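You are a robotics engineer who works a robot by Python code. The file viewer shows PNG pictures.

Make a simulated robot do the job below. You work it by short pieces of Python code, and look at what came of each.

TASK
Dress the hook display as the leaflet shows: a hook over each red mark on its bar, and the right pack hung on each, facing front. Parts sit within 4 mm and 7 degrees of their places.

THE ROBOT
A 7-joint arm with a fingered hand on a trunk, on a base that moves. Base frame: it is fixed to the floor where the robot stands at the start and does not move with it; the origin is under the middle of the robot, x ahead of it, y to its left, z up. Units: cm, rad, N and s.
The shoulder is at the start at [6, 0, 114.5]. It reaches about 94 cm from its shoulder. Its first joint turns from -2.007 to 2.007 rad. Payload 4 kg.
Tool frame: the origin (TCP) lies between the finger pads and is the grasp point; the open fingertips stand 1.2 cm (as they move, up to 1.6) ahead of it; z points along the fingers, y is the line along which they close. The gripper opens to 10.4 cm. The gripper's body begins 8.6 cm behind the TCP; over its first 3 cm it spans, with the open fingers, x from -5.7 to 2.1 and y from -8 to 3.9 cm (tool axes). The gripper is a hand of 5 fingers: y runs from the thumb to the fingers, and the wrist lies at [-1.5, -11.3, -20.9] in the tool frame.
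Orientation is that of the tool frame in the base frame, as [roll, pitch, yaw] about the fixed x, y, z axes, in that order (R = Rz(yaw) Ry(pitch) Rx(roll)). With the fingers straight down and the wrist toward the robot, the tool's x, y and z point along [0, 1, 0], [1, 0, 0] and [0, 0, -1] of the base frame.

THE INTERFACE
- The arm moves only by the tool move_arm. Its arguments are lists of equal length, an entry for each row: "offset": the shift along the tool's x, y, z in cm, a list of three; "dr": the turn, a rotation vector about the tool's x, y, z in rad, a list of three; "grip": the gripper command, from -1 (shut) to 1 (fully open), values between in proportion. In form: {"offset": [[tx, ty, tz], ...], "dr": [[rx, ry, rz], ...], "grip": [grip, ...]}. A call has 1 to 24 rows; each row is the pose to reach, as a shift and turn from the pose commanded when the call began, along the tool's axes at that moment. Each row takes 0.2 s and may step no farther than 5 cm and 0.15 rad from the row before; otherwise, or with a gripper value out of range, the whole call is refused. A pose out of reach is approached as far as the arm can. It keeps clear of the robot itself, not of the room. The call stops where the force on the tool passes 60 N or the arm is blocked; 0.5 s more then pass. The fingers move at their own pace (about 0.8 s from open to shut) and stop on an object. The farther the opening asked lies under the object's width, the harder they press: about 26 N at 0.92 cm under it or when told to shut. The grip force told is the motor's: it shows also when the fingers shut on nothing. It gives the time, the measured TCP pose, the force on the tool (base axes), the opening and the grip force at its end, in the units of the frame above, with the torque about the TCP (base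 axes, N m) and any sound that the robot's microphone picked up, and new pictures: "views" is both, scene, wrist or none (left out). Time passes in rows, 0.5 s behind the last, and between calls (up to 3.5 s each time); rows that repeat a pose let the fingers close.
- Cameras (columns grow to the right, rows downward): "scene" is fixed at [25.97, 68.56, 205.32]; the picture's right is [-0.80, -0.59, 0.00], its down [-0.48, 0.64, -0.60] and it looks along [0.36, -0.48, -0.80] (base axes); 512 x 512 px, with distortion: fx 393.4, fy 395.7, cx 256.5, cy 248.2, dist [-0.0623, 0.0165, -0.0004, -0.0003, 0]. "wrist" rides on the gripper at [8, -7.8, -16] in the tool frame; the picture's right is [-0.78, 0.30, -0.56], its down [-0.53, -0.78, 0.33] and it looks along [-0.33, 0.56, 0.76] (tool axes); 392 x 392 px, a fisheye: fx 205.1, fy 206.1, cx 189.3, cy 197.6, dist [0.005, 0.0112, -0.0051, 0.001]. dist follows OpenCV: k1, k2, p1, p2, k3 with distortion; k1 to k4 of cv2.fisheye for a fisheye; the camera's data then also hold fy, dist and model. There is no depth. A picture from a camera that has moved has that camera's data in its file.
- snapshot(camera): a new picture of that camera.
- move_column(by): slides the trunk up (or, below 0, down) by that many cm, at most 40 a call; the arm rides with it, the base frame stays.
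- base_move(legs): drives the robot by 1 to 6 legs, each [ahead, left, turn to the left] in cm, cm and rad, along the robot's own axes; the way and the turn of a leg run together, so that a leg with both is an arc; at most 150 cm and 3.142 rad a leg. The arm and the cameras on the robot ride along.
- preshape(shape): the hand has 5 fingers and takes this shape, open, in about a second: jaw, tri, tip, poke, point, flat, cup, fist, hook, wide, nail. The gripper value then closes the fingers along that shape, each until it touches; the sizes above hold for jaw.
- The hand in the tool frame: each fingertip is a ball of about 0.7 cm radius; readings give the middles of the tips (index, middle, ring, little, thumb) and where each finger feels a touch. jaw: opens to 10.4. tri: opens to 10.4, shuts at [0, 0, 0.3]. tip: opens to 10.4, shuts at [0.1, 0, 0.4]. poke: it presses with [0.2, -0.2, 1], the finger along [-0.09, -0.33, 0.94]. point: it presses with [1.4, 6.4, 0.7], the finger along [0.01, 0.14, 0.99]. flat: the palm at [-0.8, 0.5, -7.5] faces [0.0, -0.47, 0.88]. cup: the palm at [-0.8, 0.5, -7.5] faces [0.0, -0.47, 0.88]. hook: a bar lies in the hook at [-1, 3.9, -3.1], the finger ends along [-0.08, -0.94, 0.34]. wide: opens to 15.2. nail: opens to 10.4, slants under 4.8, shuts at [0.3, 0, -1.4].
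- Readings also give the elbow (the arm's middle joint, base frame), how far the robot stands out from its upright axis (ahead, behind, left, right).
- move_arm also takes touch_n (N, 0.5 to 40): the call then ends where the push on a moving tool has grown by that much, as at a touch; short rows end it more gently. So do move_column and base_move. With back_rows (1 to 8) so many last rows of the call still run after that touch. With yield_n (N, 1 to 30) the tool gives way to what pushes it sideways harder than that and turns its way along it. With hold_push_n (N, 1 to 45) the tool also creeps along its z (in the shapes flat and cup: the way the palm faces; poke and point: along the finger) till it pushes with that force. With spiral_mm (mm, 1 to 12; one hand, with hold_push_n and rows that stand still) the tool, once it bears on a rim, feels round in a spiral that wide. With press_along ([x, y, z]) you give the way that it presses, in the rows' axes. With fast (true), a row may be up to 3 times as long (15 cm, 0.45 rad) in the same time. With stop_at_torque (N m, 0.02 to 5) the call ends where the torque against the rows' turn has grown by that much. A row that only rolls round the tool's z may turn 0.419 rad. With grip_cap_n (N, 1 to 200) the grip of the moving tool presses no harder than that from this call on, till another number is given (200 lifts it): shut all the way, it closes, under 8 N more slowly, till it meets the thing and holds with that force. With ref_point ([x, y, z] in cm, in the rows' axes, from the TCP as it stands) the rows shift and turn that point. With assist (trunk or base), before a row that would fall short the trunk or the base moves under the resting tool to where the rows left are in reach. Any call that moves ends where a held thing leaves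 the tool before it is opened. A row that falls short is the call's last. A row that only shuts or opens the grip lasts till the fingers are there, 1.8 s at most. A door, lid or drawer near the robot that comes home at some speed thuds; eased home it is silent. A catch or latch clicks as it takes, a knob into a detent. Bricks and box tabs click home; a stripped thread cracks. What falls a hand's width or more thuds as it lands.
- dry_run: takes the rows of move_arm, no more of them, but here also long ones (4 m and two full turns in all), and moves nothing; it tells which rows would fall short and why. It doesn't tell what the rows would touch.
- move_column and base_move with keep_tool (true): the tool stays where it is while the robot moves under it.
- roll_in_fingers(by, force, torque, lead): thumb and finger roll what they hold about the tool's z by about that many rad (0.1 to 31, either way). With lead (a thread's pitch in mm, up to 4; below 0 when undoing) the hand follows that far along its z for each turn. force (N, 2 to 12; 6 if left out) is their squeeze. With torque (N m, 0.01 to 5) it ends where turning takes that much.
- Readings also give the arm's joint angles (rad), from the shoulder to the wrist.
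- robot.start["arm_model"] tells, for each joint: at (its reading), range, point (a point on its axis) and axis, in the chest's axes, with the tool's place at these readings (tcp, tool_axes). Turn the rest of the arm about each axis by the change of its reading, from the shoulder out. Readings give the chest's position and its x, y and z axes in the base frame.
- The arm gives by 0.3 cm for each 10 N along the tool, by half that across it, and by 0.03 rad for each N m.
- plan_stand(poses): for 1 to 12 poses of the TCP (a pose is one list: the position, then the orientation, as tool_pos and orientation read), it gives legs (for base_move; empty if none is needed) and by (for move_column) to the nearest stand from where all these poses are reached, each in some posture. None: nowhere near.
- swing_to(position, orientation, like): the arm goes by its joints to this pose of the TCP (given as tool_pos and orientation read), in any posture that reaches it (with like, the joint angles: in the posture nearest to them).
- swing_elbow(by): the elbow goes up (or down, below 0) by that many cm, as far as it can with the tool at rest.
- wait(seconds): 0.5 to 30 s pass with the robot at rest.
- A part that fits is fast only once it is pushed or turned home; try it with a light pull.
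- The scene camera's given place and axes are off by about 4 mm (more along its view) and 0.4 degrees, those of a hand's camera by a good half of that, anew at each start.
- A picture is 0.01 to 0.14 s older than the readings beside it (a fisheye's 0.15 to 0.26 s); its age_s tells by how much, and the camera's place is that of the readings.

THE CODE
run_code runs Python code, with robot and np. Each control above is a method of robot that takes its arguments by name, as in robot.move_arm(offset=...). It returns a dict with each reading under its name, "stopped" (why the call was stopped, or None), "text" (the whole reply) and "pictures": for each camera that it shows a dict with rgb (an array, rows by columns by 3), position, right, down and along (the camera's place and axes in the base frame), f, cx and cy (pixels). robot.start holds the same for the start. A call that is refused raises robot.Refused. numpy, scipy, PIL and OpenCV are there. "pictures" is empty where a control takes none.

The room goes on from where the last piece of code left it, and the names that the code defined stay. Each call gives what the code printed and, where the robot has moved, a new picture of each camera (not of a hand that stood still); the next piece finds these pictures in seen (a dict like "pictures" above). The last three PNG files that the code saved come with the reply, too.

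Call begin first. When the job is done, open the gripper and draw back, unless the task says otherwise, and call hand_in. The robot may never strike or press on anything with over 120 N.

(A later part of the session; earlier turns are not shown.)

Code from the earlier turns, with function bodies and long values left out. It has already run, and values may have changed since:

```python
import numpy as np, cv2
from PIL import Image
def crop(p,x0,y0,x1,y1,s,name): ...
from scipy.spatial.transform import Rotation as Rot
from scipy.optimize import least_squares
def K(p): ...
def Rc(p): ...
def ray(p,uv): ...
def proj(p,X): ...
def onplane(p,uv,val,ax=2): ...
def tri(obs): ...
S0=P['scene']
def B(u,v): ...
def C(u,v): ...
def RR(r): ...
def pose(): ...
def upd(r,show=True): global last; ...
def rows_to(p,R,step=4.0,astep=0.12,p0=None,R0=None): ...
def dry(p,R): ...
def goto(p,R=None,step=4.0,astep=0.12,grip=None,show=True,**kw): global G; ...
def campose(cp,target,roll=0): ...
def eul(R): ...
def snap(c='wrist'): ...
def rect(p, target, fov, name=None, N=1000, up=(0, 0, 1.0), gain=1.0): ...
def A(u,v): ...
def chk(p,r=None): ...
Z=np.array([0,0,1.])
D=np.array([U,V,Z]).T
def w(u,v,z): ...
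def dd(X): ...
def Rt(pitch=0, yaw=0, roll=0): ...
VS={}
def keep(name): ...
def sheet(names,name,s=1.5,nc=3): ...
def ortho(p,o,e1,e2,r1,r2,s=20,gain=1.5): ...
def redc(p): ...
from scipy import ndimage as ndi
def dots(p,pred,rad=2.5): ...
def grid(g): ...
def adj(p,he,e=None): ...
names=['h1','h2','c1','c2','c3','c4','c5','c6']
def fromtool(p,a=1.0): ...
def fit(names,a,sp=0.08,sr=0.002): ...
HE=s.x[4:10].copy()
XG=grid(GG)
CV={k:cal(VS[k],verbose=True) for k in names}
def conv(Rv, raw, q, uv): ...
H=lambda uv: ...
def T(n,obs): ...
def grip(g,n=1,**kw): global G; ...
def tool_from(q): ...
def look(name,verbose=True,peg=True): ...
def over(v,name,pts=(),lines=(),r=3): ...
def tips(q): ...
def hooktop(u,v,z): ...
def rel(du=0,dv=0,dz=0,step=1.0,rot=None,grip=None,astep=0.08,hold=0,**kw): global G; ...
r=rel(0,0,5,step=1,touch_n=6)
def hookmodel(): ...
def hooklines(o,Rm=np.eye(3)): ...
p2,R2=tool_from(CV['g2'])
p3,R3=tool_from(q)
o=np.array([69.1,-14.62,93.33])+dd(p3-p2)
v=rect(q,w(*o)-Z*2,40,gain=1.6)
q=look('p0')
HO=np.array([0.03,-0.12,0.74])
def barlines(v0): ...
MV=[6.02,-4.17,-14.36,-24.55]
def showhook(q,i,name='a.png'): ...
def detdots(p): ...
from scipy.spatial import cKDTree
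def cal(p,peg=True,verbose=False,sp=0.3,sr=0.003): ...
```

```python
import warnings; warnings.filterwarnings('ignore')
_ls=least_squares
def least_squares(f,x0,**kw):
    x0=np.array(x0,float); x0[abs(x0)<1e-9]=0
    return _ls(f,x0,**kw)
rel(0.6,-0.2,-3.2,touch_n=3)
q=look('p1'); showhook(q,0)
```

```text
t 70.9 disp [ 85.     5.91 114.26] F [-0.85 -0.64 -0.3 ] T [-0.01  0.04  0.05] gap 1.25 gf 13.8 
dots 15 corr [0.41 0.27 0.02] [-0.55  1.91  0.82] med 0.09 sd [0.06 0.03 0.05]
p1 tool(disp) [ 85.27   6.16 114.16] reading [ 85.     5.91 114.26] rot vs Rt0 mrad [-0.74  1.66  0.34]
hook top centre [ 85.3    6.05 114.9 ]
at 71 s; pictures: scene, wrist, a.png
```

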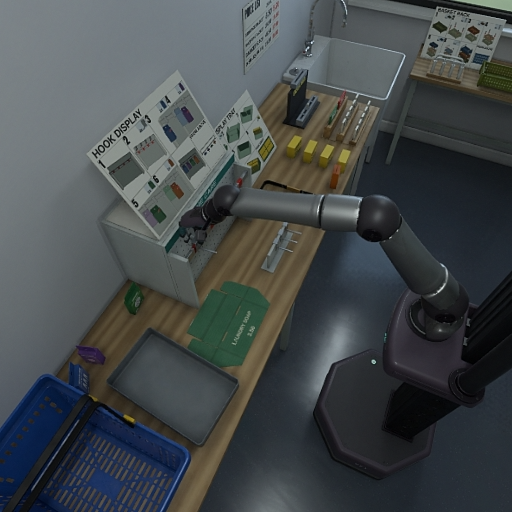

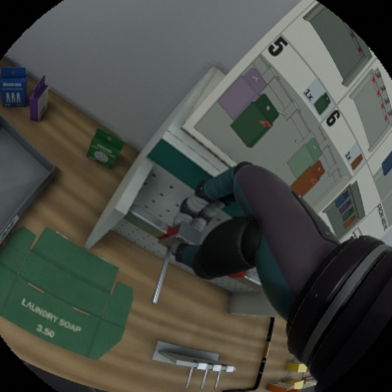

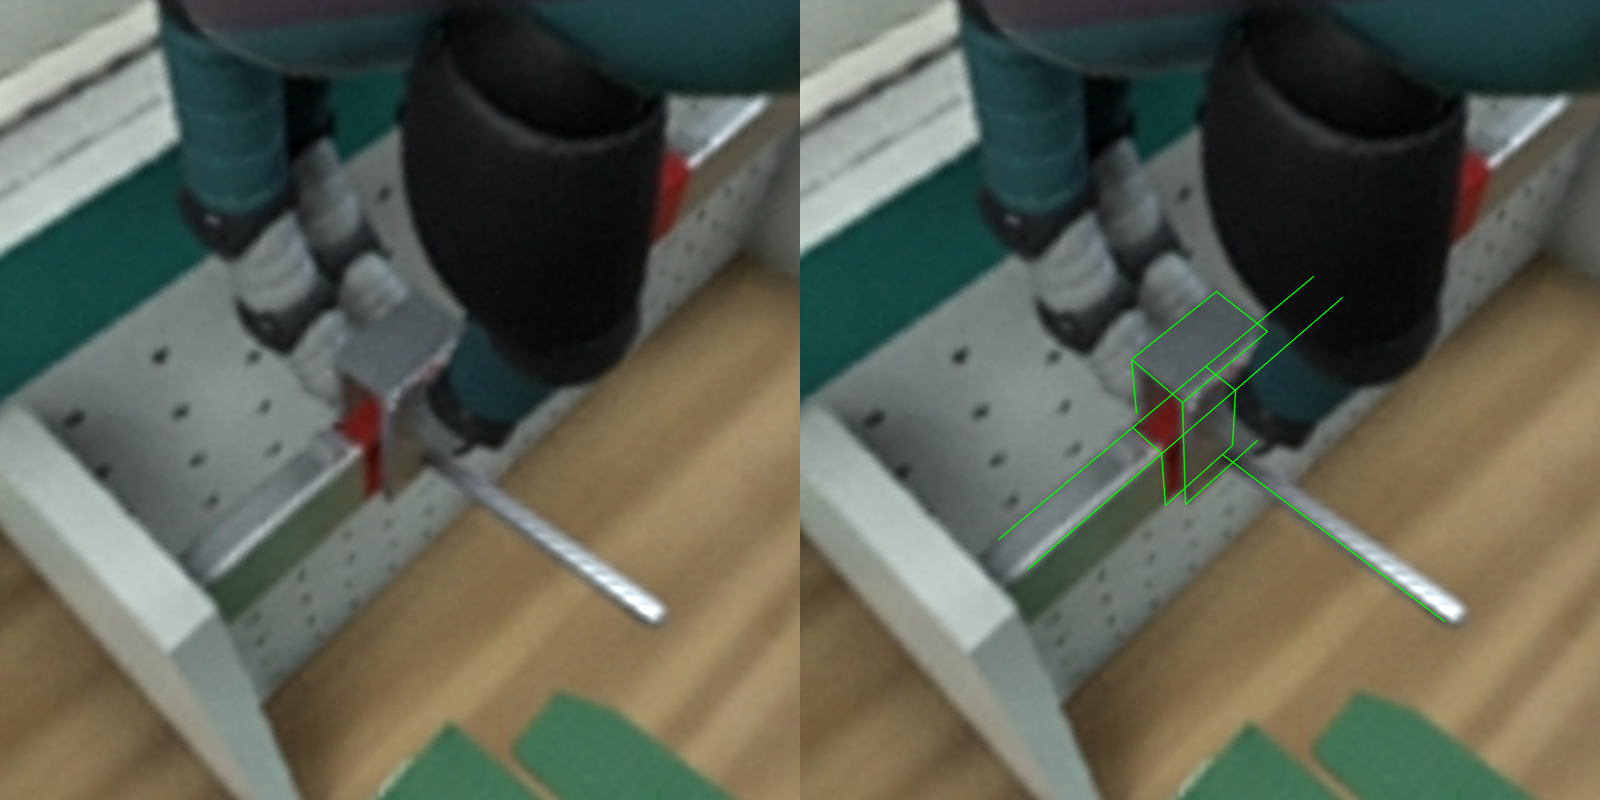

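```python
rel(0.55,0,0,step=0.2,touch_n=2,hold=2)
q=look('p2'); showhook(q,0)
r=rel(0,0,-1.4,step=0.2,touch_n=2.5,hold=2)
q=look('p3'); showhook(q,0,'b.png')
```

```text
t 72.0 disp [ 85.51   5.83 114.37] F [ 0.5  -0.52 -0.3 ] T [-0.   -0.01  0.  ] gap 1.16 gf 13.8 
dots 14 corr [ 0.45  0.37 -0.18] [-2.37  2.4   1.86] med 0.13 sd [0.05 0.05 0.04]
p2 tool(disp) [ 85.87   6.09 114.12] reading [ 85.51   5.83 114.37] rot vs Rt0 mrad [-3.1   1.49  1.  ]
hook top centre [ 85.9    5.97 114.86]
t 74.2 disp [ 85.48   5.78 113.14] F [ 1.82 -0.08 -1.2 ] T [-0.01 -0.03 -0.01] gap 1.11 gf 14.5 stopped in row 8: the force on the tool changed by as much as was asked; the commanded pose now lies on the row's line, as far along as the tool got
dots 14 corr [ 0.58  0.37 -0.23] [-4.47  4.38  0.18] med 0.1 sd [0.06 0.03 0.05]
p3 tool(disp) [ 85.93   6.14 112.87] reading [ 85.48   5.78 113.14] rot vs Rt0 mrad [-4.73  2.04 -0.74]
hook top centre [ 85.96   6.02 113.61]
at 74 s; pictures: scene, wrist, a.png, b.png
```

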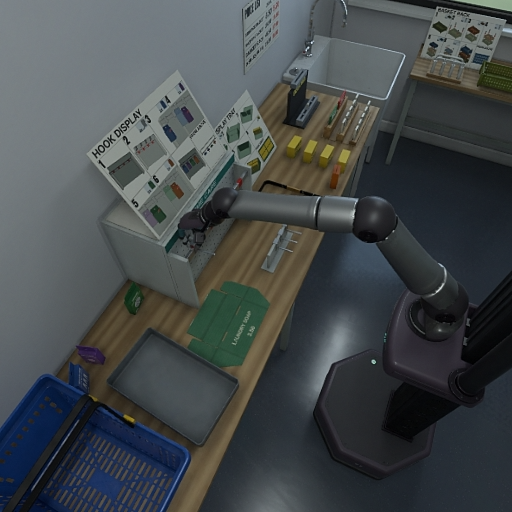

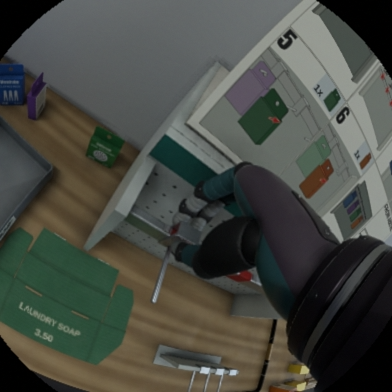

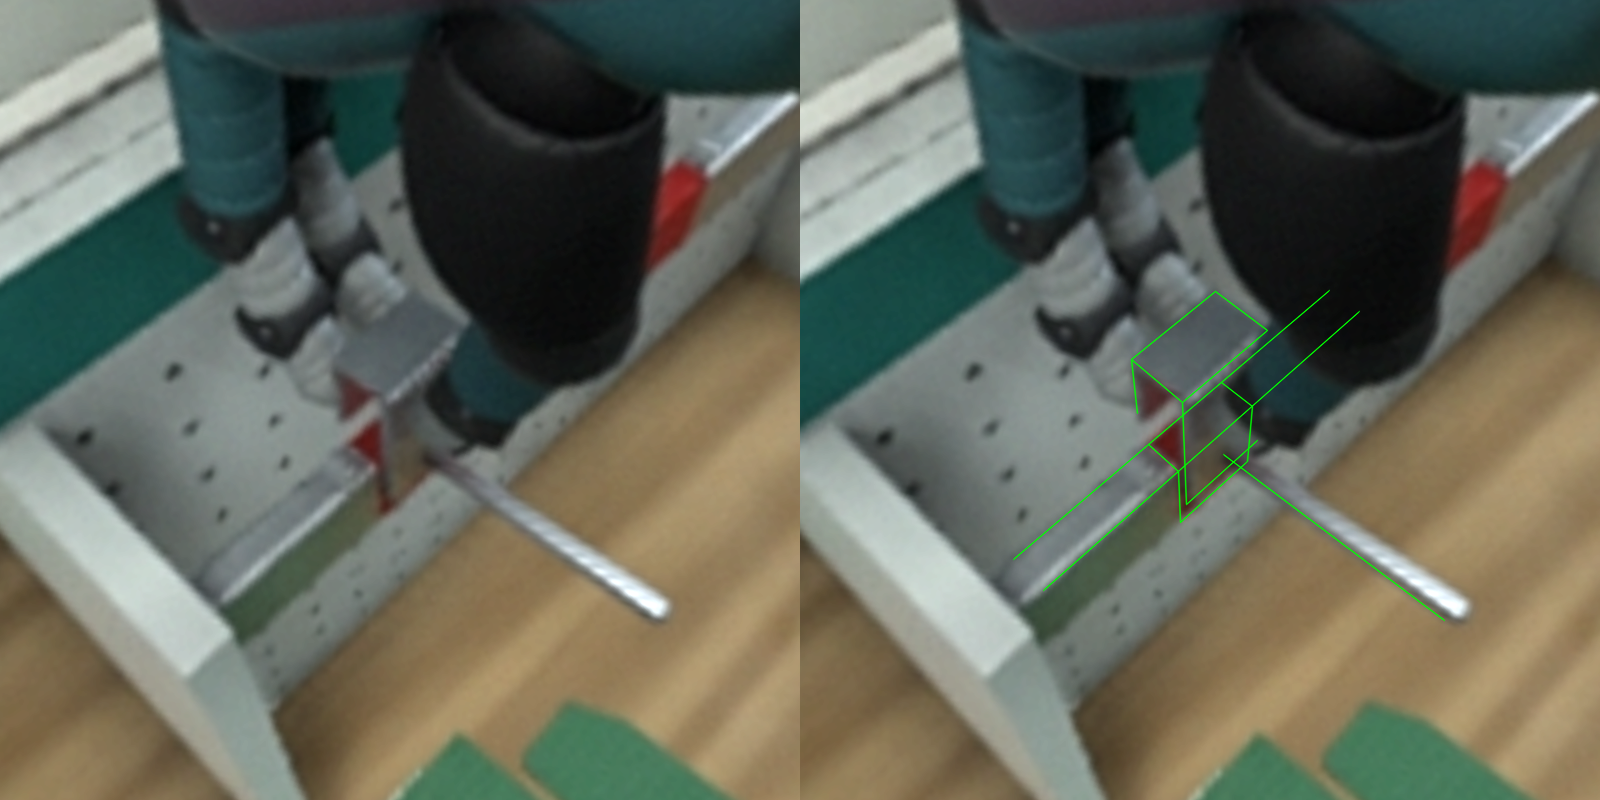

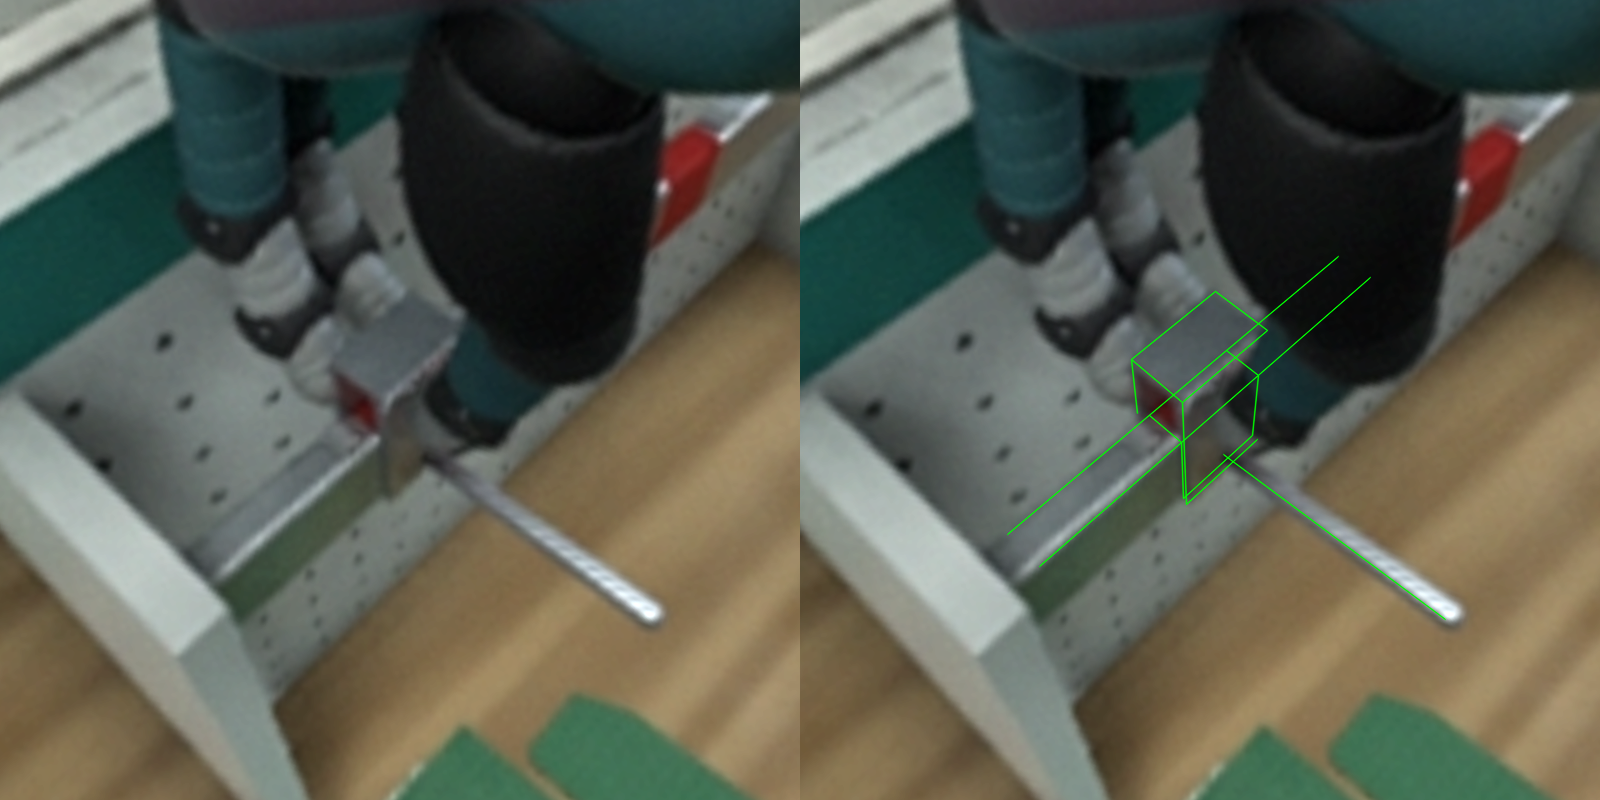

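```python
r=rel(0.08,0,-1.8,step=0.2,touch_n=4,hold=2)
r=upd(robot.wait(seconds=0.6)); print(dd(r['ft_force']), r['touch'])
q=look('p4'); showhook(q,0,'b.png')
```

```text
t 76.7 disp [ 85.57   5.83 111.54] F [-0.47 -1.23 -0.6 ] T [ 0.   -0.03 -0.05] gap 1.18 gf 14.1 
t 77.3 pos [82.5, 23.49, 111.53] ori [3.139, 0.001, 1.779] F [1.0, -0.1, 0.3] gap 1.18 gf 13.8  
[ 0.96 -0.31  0.3 ] [[0.91, 1.01, 0.42], [-0.9, 1.08, 0.25], None, None, [0.07, -0.58, 0.3]]
dots 17 corr [ 0.54  0.36 -0.23] [-3.98  2.47  1.16] med 0.14 sd [0.06 0.03 0.04]
p4 tool(disp) [ 86.     6.16 111.29] reading [ 85.58   5.82 111.53] rot vs Rt0 mrad [-4.86  1.66  0.2 ]
hook top centre [ 86.03   6.04 112.03]
at 77 s; pictures: scene, wrist, b.png
```

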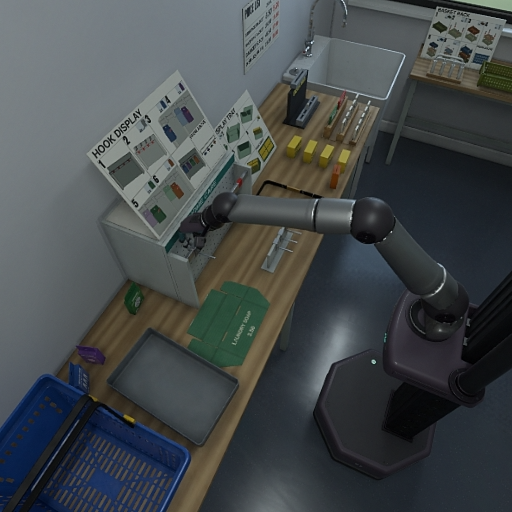

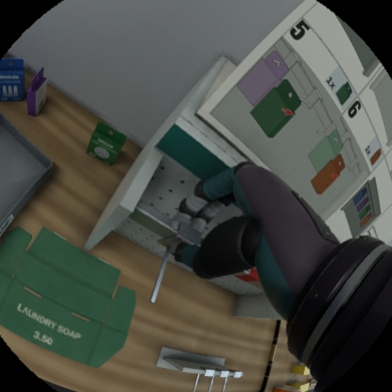

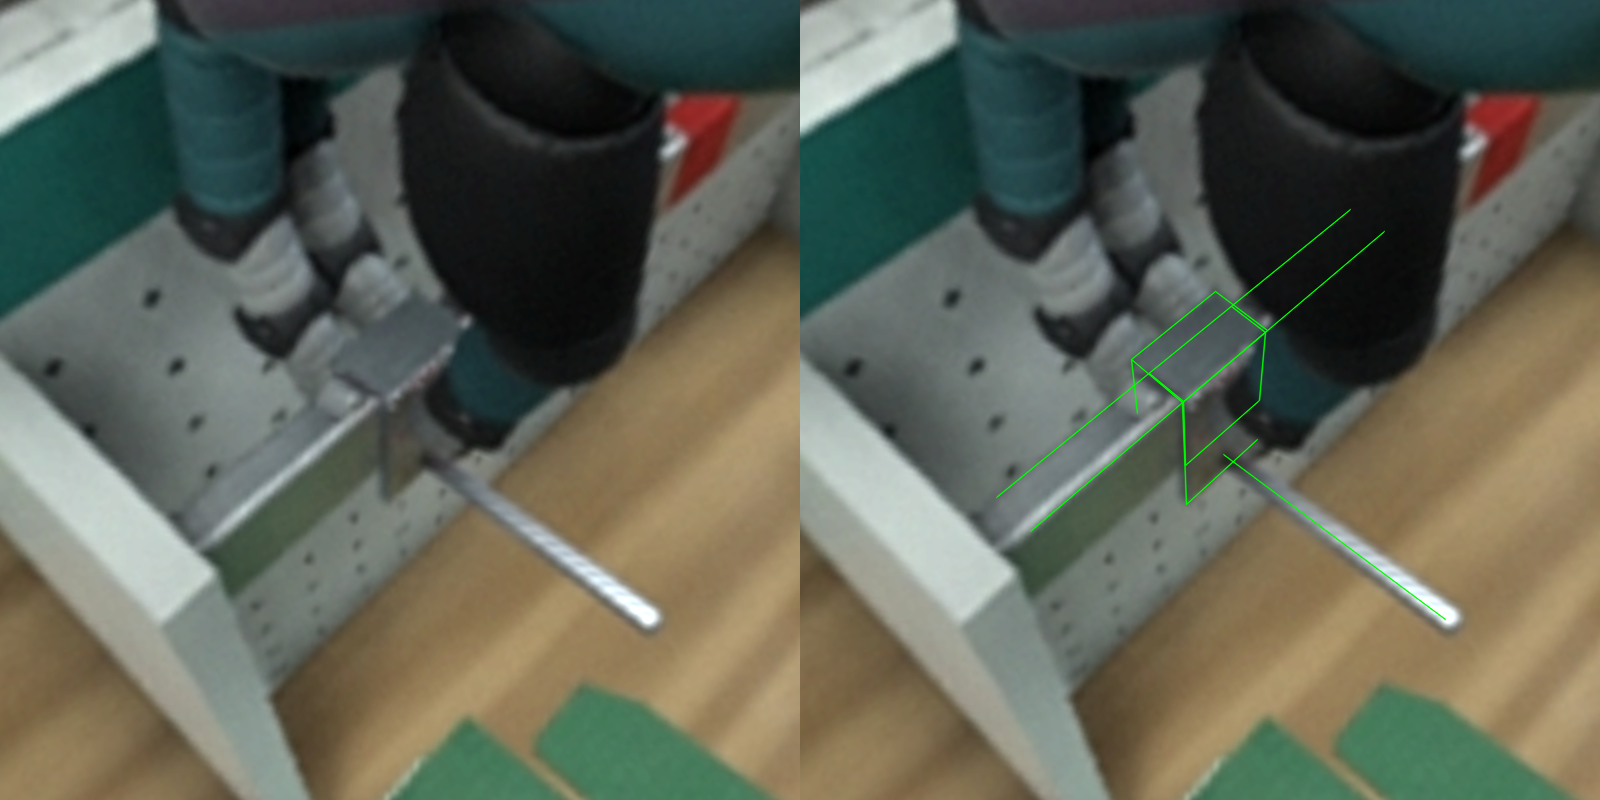

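```python
r=rel(0,0,-0.6,step=0.1,touch_n=4,hold=2)
r=upd(robot.wait(seconds=0.6)); print(dd(r['ft_force']), r['touch'])
q=look('p5'); showhook(q,0,'b.png')
```

```text
t 78.8 disp [ 85.59   5.82 111.49] F [-1.81 -0.84  1.8 ] T [ 0.04 -0.01 -0.04] gap 1.18 gf 14.3 stopped in row 5: the force on the tool changed by as much as was asked; the commanded pose now lies on the row's line, as far along as the tool got
t 79.4 pos [82.51, 23.49, 111.5] ori [3.139, 0.001, 1.777] F [-1.3, -1.6, 1.3] gap 1.18 gf 13.7  
[-1.6  -1.29  1.3 ] [[0.89, 1.04, 0.41], [-0.89, 0.99, 0.33], None, None, [-0.01, -0.63, 0.33]]
dots 18 corr [ 0.54  0.37 -0.25] [-3.21  1.59 -1.12] med 0.16 sd [0.04 0.03 0.03]
p5 tool(disp) [ 86.01   6.16 111.24] reading [ 85.59   5.82 111.5 ] rot vs Rt0 mrad [-4.16  0.89 -3.39]
hook top centre [ 86.04   6.04 111.98]
at 79 s; pictures: scene, wrist, b.png
```

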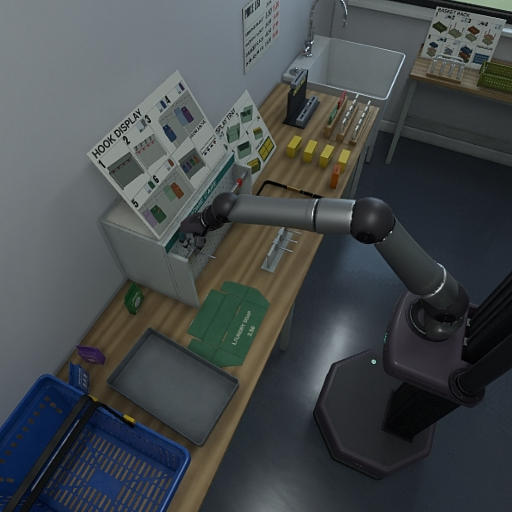

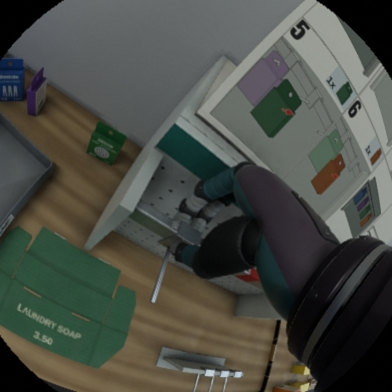

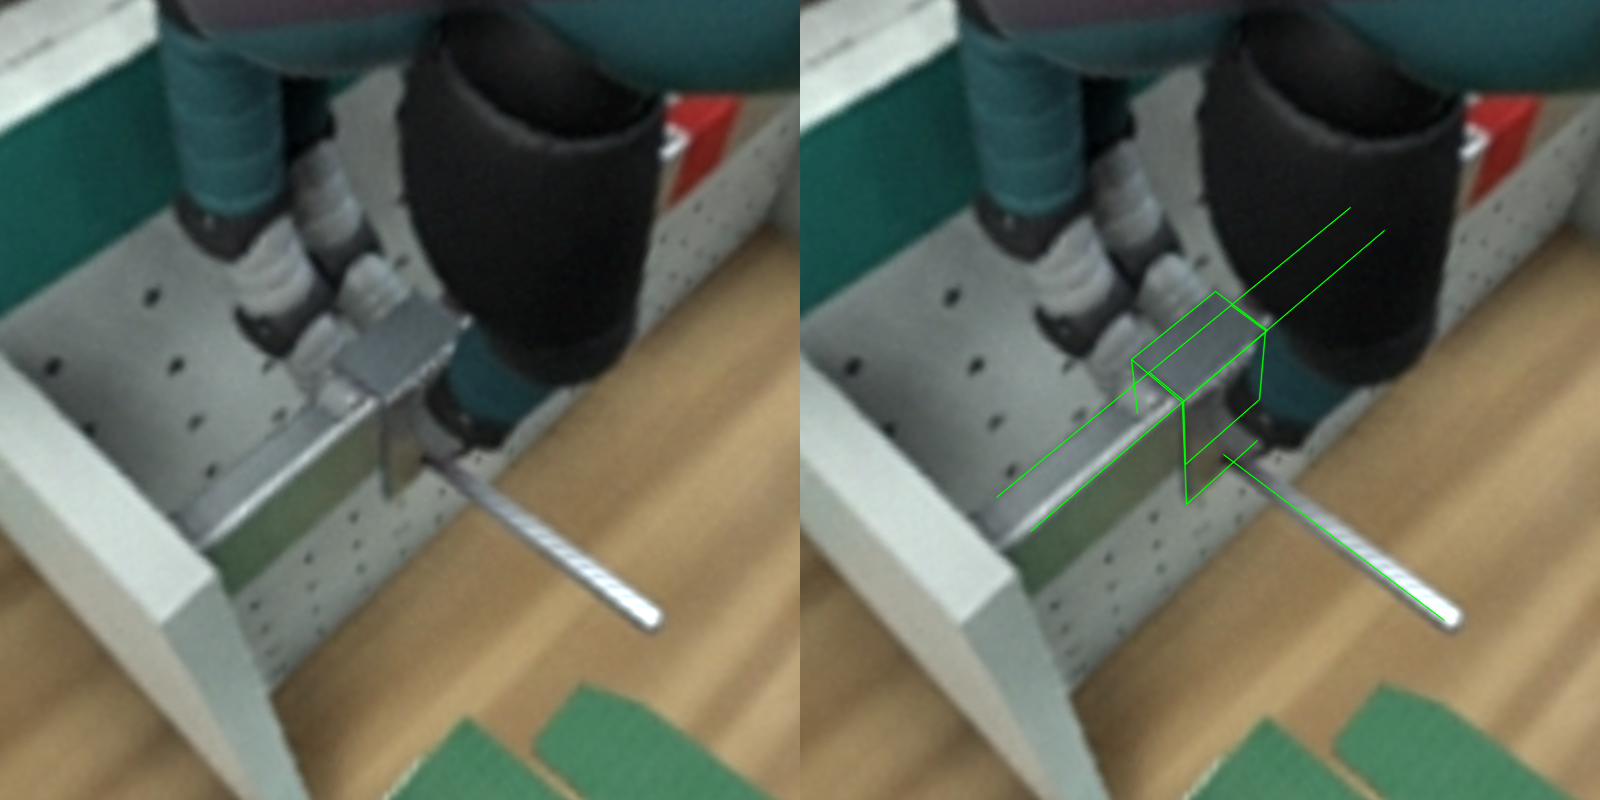

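```python
r=grip(-0.55); print(r['fingertips'],r.get('touch'))
r=rel(0,0,3.5,step=0.7,touch_n=4)
r=rel(-3,0,3,step=1.5)
goto(w(76,-3,116),Rt(0)); q=look('k1')
v=rect(q,w(85,6,110),40,gain=1.6,N=800); im=over(v,None,(),hooklines(np.array([85.85,6.02,112.15]))+barlines(MV[0])); Image.fromarray(np.hstack([v['rgb'],im])).save('a.png')
```

```text
t 80.8 pos [82.27, 23.53, 111.34] ori [3.138, 0.0, 1.778] F [-8.8, -1.6, -0.5] gap 2.14 gf 0.0  
[[0.93, 1.78, 0.43], [-0.91, 1.79, 0.29], [-2.45, -0.41, -6.51], [-3.67, -0.52, -7.08], [-0.04, -1.74, 0.25]] [None, [-0.81, 5.34, -3.23], None, None, None]
t 81.9 disp [ 85.16   6.02 111.53] F [-10.83  -0.46   4.6 ] T [-0.05 -0.64 -0.12] gap 2.24 gf 0.2 stopped in row 2: the force on the tool changed by as much as was asked; the commanded pose now lies on the row's line, as far along as the tool got
t 83.2 disp [ 82.6    5.7  114.25] F [ 0.3   0.45 -0.5 ] T [-0.02 -0.02 -0.02] gap 2.2 gf 0.1 
t 84.4 pos [75.07, 13.06, 116.14] ori [3.14, -0.002, 1.781] F [-0.1, -0.4, 0.4] gap 2.33 gf 0.1  
dots 49 corr [ 0.47  0.6  -0.05] [-3.06 -0.65 -2.1 ] med 0.09 sd [0.04 0.03 0.02]
k1 tool(disp) [ 76.55  -2.28 116.01] reading [ 76.14  -2.83 116.14] rot vs Rt0 mrad [-1.79 -3.65 -1.61]
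at 84 s; pictures: scene, wrist, a.png
```

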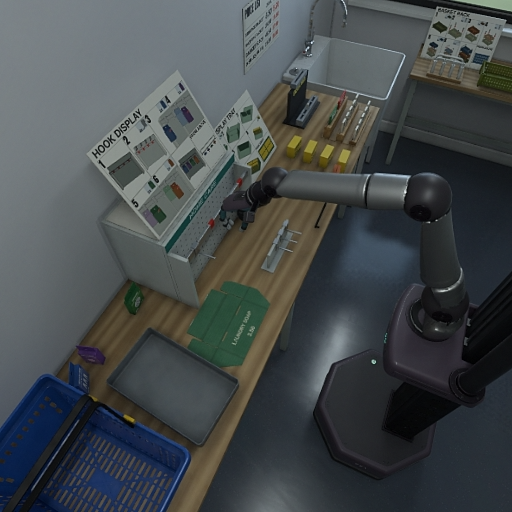

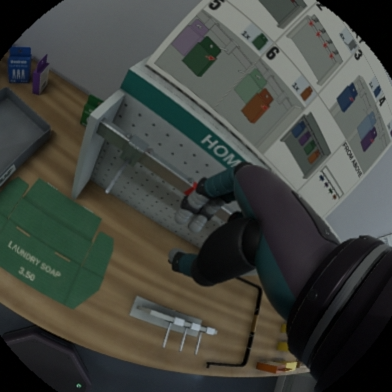

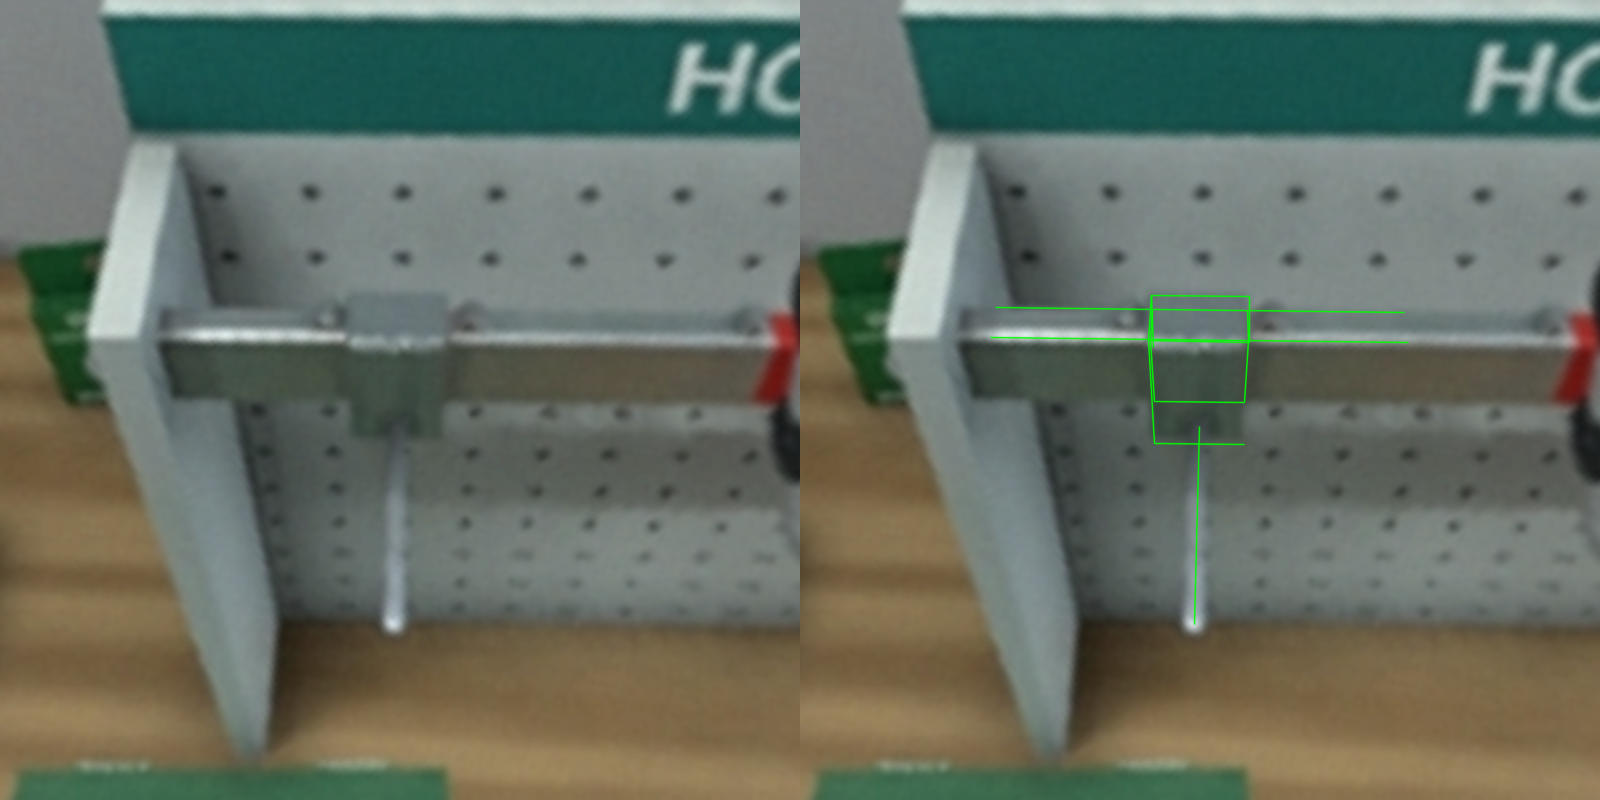

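```python
def scmp(box,name='a.png',s=5):
    a=S0['rgb'];b=snap('scene')['rgb']; x0,y0,x1,y1=box
    A_=a[y0:y1,x0:x1].mean(2).astype(np.float32);B_=b[y0:y1,x0:x1].mean(2).astype(np.float32)
    print('shift px',cv2.phaseCorrelate(A_,B_))
scmp((95,200,185,300)); scmp((85,70,200,180))
SV=[-14.62-4.57*i for i in range(4)]
def servo(name,u,v,z,step=1.0,**kw):
    q=CV[name]; p,R=tool_from(q); d=np.array([u,v,z])-dd(p)
    rot=dd(Rot.from_matrix(kw.pop('R',Rt(0))@R.T).as_rotvec())
    return rel(*d,step=step,rot=rot if np.linalg.norm(rot)>0.008 else None,**kw)
def pick_hook_a(i):
    grip(-0.3)
    goto(w(69.2,SV[i],104),Rt(0)); goto(w(69.2,SV[i],97),Rt(0),step=2); look('g0')
    servo('g0',69.2,SV[i]+0.05,95.0); q=look('g1')
    v=rect(q,w(69,SV[i],93),45,gain=1.6); over(v,'a.png',tips(q),[hooktop(69.1,SV[j],93.33) for j in range(i,4)])
goto(w(69,-15,112),Rt(0))
pick_hook_a(1)
```

```text
shift px ((-0.009241638690816956, -0.004907405217480232), 0.9955794692569309)
shift px ((-0.0025580188606468823, -7.436777158176255e-05), 0.9992147669858402)
t 85.7 pos [70.35, -0.45, 111.94] ori [3.14, -0.002, 1.781] F [0.1, -0.8, -0.6] gap 2.33 gf 0.0  
t 86.3 pos [70.36, -0.48, 111.96] ori [-3.141, 0.0, 1.781] F [-0.6, 0.2, 0.5] gap 3.62 gf 0.0  
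t 87.6 pos [71.98, -4.53, 104.04] ori [-3.141, -0.002, 1.781] F [-0.6, -0.2, 0.6] gap 3.65 gf 0.1  
t 88.9 pos [71.56, -4.26, 96.91] ori [-3.141, -0.002, 1.781] F [0.0, -0.4, -0.6] gap 3.65 gf 0.0  
dots 110 corr [ 0.15 -0.04 -0.14] [-0.67  0.26 -1.89] med 0.05 sd [0.02 0.02 0.03]
g0 tool(disp) [ 69.15 -19.07  96.68] reading [ 69.11 -19.05  96.91] rot vs Rt0 mrad [ 1.14 -0.04 -1.3 ]
t 89.7 disp [ 69.04 -19.11  95.19] F [ 0.24  0.15 -0.8 ] T [0.   0.01 0.  ] gap 3.65 gf 0.0 
dots 105 corr [ 0.1  -0.04 -0.11] [-1.1  -1.69 -0.56] med 0.04 sd [0.02 0.02 0.03]
g1 tool(disp) [ 69.13 -19.23  95.06] reading [ 69.04 -19.11  95.19] rot vs Rt0 mrad [-0.44 -0.56 -0.51]
at 90 s; pictures: scene, wrist, a.png
```

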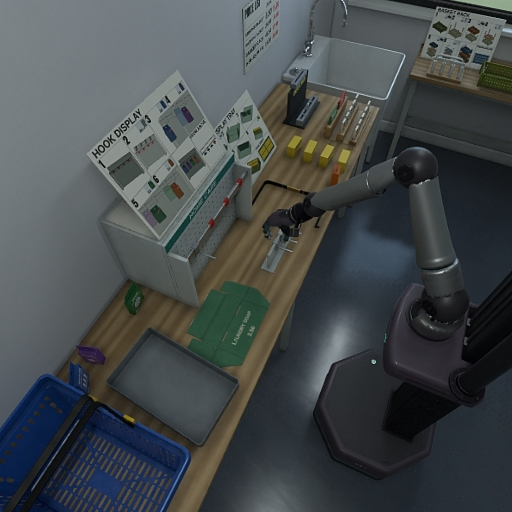

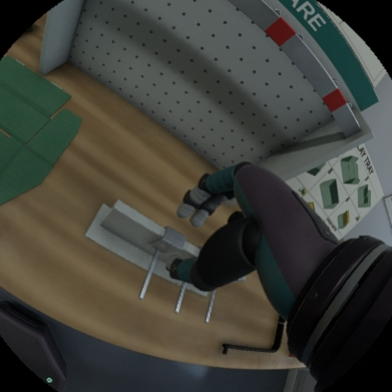

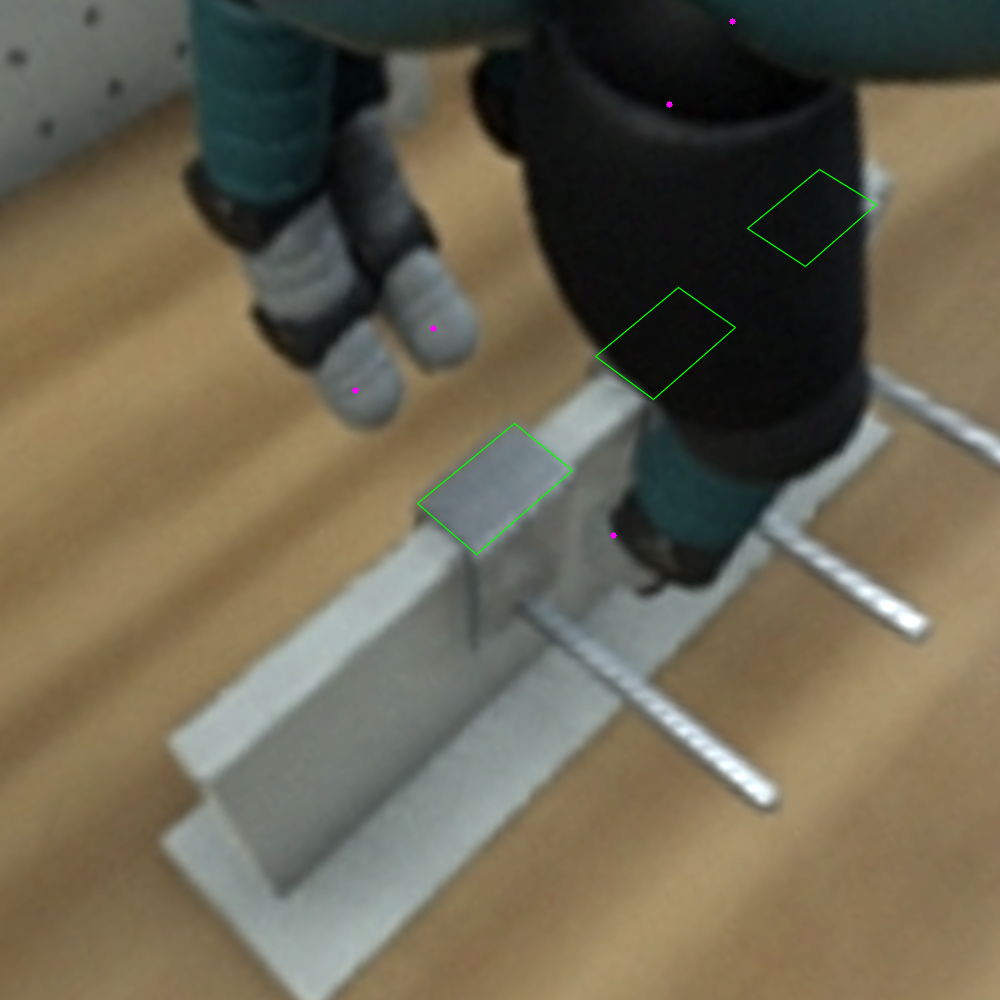

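```python
class Halt(Exception): pass
def ok(r):
    if r['stopped']: raise Halt(r['stopped'])
    return r
def pick_hook_b(i):
    global HO
    ok(servo('g1',69.1,SV[i]+0.05,92.65,touch_n=4))
    r=grip(-1,grip_cap_n=8); print(r['touch'],dd(r['mean force']) if 'mean force' in r else '')
    assert sum(t is not None for t in r['touch'])==3
    r=rel(0,0,0,grip_cap_n=14,hold=2)
    q=look('g2'); p2,_=tool_from(q); HO=np.array([69.1,SV[i],93.33])-dd(p2); print('HO',HO)
    ok(rel(0,0,1.5,step=0.5,touch_n=6)); r=ok(rel(0,0,5,step=1,touch_n=6)); print(r['touch'])
def carry_hook(i):
    ok(goto(w(72,(SV[i]+MV[i])/2,118),Rt(0))); ok(goto(w(80,MV[i]-0.2,118),Rt(0)))
    ok(goto(w(84.2,MV[i]-0.2,117.5),Rt(0),step=1.5,touch_n=4))
    look('p0')
    ok(servo('p0',*(np.array([85.2,MV[i],114.9])-HO),touch_n=3))
    q=look('p1'); showhook(q,i)
pick_hook_b(1); carry_hook(1)
```

```text
t 91.2 disp [ 69.03 -18.97  92.85] F [ 0.25 -0.77  0.7 ] T [-0.03 -0.   -0.01] gap 3.65 gf 0.1 
t 93.0 pos [71.46, -4.04, 92.77] ori [-3.141, -0.002, 1.781] F [0.8, 1.2, -0.1] gap 1.41 gf 8.3  
[[0.8, 0.99, 0.42], [-0.9, 0.95, 0.28], None, None, [0.05, -0.54, 0.21]] [ 0.61 -0.22  0.15]
t 94.0 disp [ 69.05 -18.83  92.78] F [ 1.73 -0.06  0.5 ] T [-0.02 -0.02  0.02] gap 1.32 gf 14.0 
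dots 110 corr [ 0.21 -0.05 -0.33] [ 0.1   1.79 -2.51] med 0.06 sd [0.02 0.02 0.03]
g2 tool(disp) [ 69.15 -19.04  92.42] reading [ 69.05 -18.83  92.78] rot vs Rt0 mrad [-0.22 -0.37 -1.97]
HO [-0.05 -0.15  0.91]
t 95.5 disp [ 69.06 -19.    94.38] F [ 0.19  0.88 -0.3 ] T [0.01 0.03 0.01] gap 1.29 gf 14.1 
t 98.0 disp [ 68.96 -18.9   99.36] F [ 0.55  0.19 -0.3 ] T [ 0.01 -0.02 -0.02] gap 1.29 gf 13.9 
[[0.93, 0.98, 0.34], [-0.85, 0.96, 0.36], None, None, [0.0, -0.66, 0.32]]
t 99.8 pos [72.96, 3.3, 117.92] ori [-3.141, 0.0, 1.779] F [-0.5, 0.5, -0.3] gap 1.3 gf 14.0  
t 101.7 pos [79.48, 12.68, 118.15] ori [-3.141, 0.0, 1.781] F [-0.1, -0.2, -0.9] gap 1.3 gf 13.9  
t 103.8 pos [83.11, 12.96, 117.41] ori [-3.141, 0.0, 1.781] F [0.2, 0.2, -0.9] gap 1.13 gf 13.9  
dots 31 corr [0.18 0.25 0.19] [-3.64 -1.49 -1.7 ] med 0.08 sd [0.04 0.03 0.03]
p0 tool(disp) [ 84.14  -4.34 117.57] reading [ 83.99  -4.6  117.41] rot vs Rt0 mrad [-2.83 -1.28 -1.98]
t 105.8 disp [ 85.03  -4.1  113.76] F [-0.84 -0.13 -0.1 ] T [0.03 0.03 0.02] gap 1.18 gf 14.0 
dots 31 corr [0.4  0.21 0.1 ] [-3.19 -0.68 -2.26] med 0.07 sd [0.03 0.03 0.02]
p1 tool(disp) [ 85.38  -3.96 113.85] reading [ 85.03  -4.1  113.76] rot vs Rt0 mrad [-2.45 -0.7  -2.22]
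hook top centre [ 85.33  -4.11 114.76]
at 106 s; pictures: scene, wrist, a.png
```

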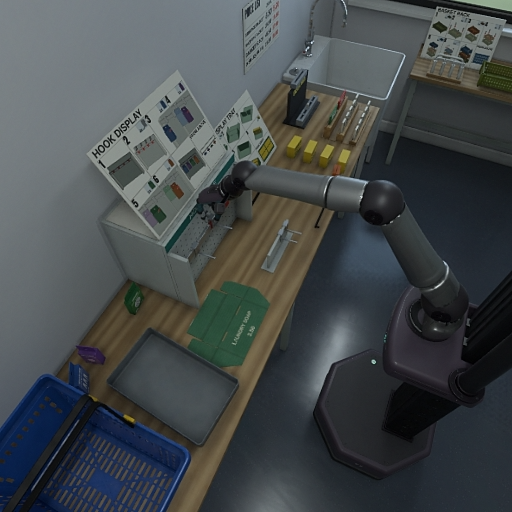

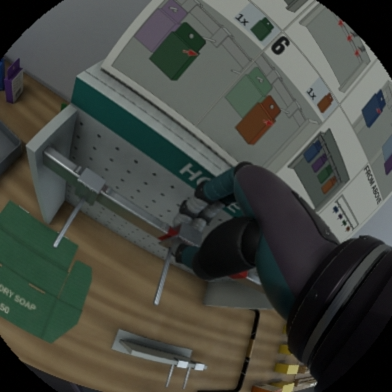

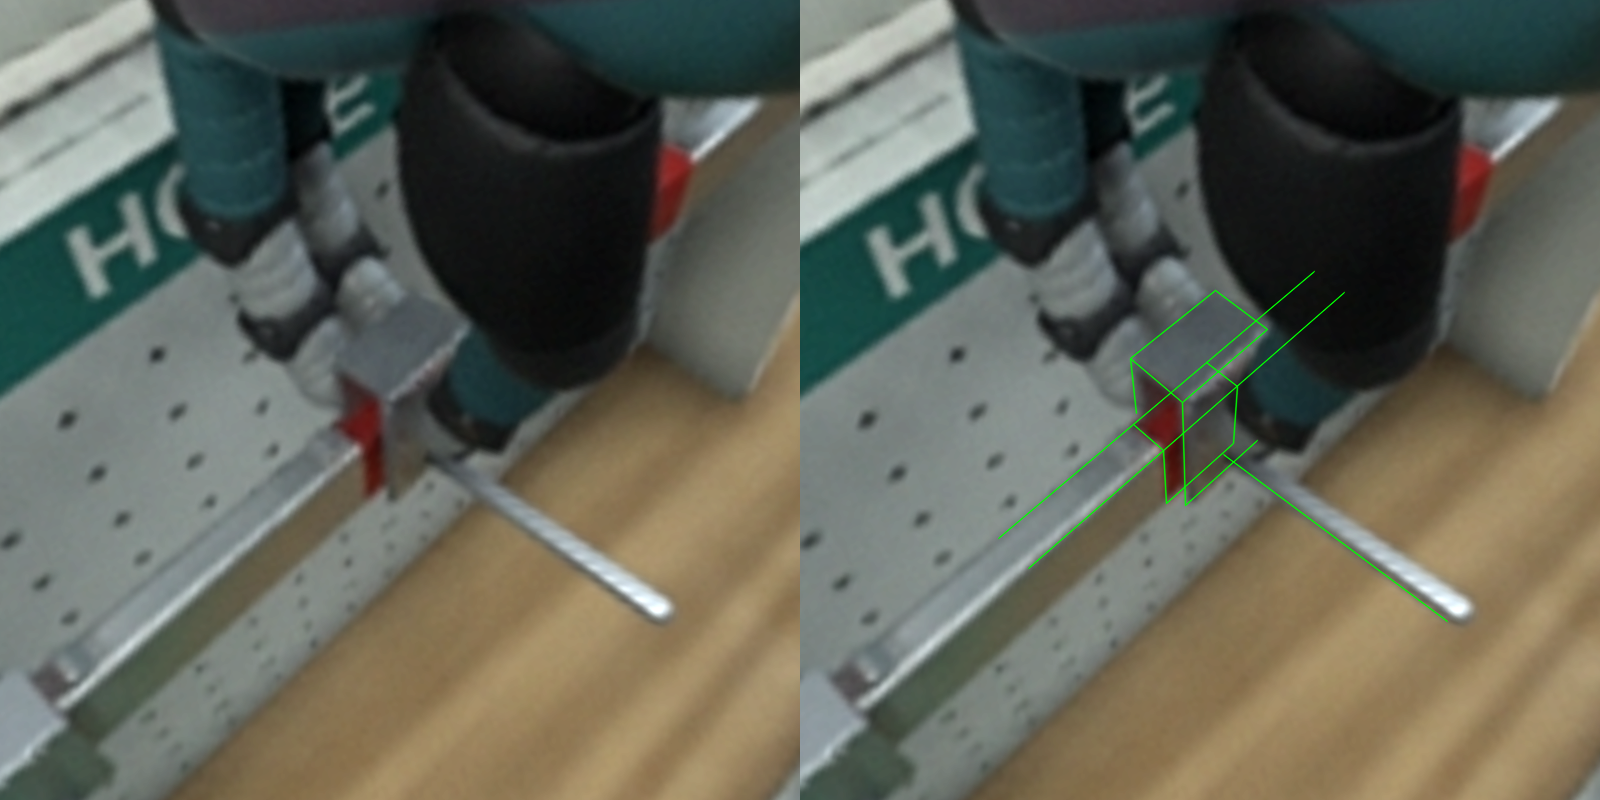

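```python
def hookpos(name):
    p,R=tool_from(CV[name]); return dd(p)+D.T@R@Rt(0).T@D@HO
def seat(i):
    o=hookpos('p1')
    r=rel(85.98-o[0],MV[i]+0.03-o[1],0,step=0.2,touch_n=3,hold=2)
    look('p2'); o=hookpos('p2'); print(o)
    r=rel(np.clip(85.99-o[0],-.1,.1),0,111.75-o[2],step=0.2,touch_n=4.5,hold=2)
    r=upd(robot.wait(seconds=0.6)); print(dd(r['ft_force']), r['touch'])
    q=look('p4'); showhook(q,i,'b.png')
seat(1)
```

```text
t 107.2 disp [ 85.63  -4.1  113.88] F [-1.26 -0.65 -0.2 ] T [-0.01 -0.06 -0.01] gap 1.26 gf 13.9 
dots 33 corr [ 0.44  0.22 -0.13] [-3.83  0.57 -0.58] med 0.09 sd [0.03 0.03 0.02]
p2 tool(disp) [ 85.99  -3.97 113.77] reading [ 85.63  -4.1  113.88] rot vs Rt0 mrad [-4.   -1.3  -1.05]
[ 85.94  -4.12 114.68]
t 110.5 disp [ 85.7   -4.17 111.4 ] F [-2.65 -0.46 -1.5 ] T [ 0.01 -0.04 -0.04] gap 1.32 gf 13.5 stopped in row 14: the force on the tool changed by as much as was asked; the commanded pose now lies on the row's line, as far along as the tool got
t 111.1 pos [84.64, 13.75, 111.48] ori [3.135, 0.0, 1.777] F [-2.8, -1.3, -0.7] gap 1.32 gf 13.8  
[-3.01 -0.69 -0.7 ] [[0.77, 0.98, 0.42], [-0.76, 0.95, 0.3], None, None, [-0.01, -0.74, 0.2]]
dots 37 corr [ 0.43  0.22 -0.02] [-1.69  0.18 -0.76] med 0.1 sd [0.02 0.02 0.02]
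p4 tool(disp) [ 86.    -4.01 111.37] reading [ 85.65  -4.15 111.48] rot vs Rt0 mrad [-1.62 -6.86 -3.64]
hook top centre [ 85.95  -4.16 112.28]
at 111 s; pictures: scene, wrist, b.png
```

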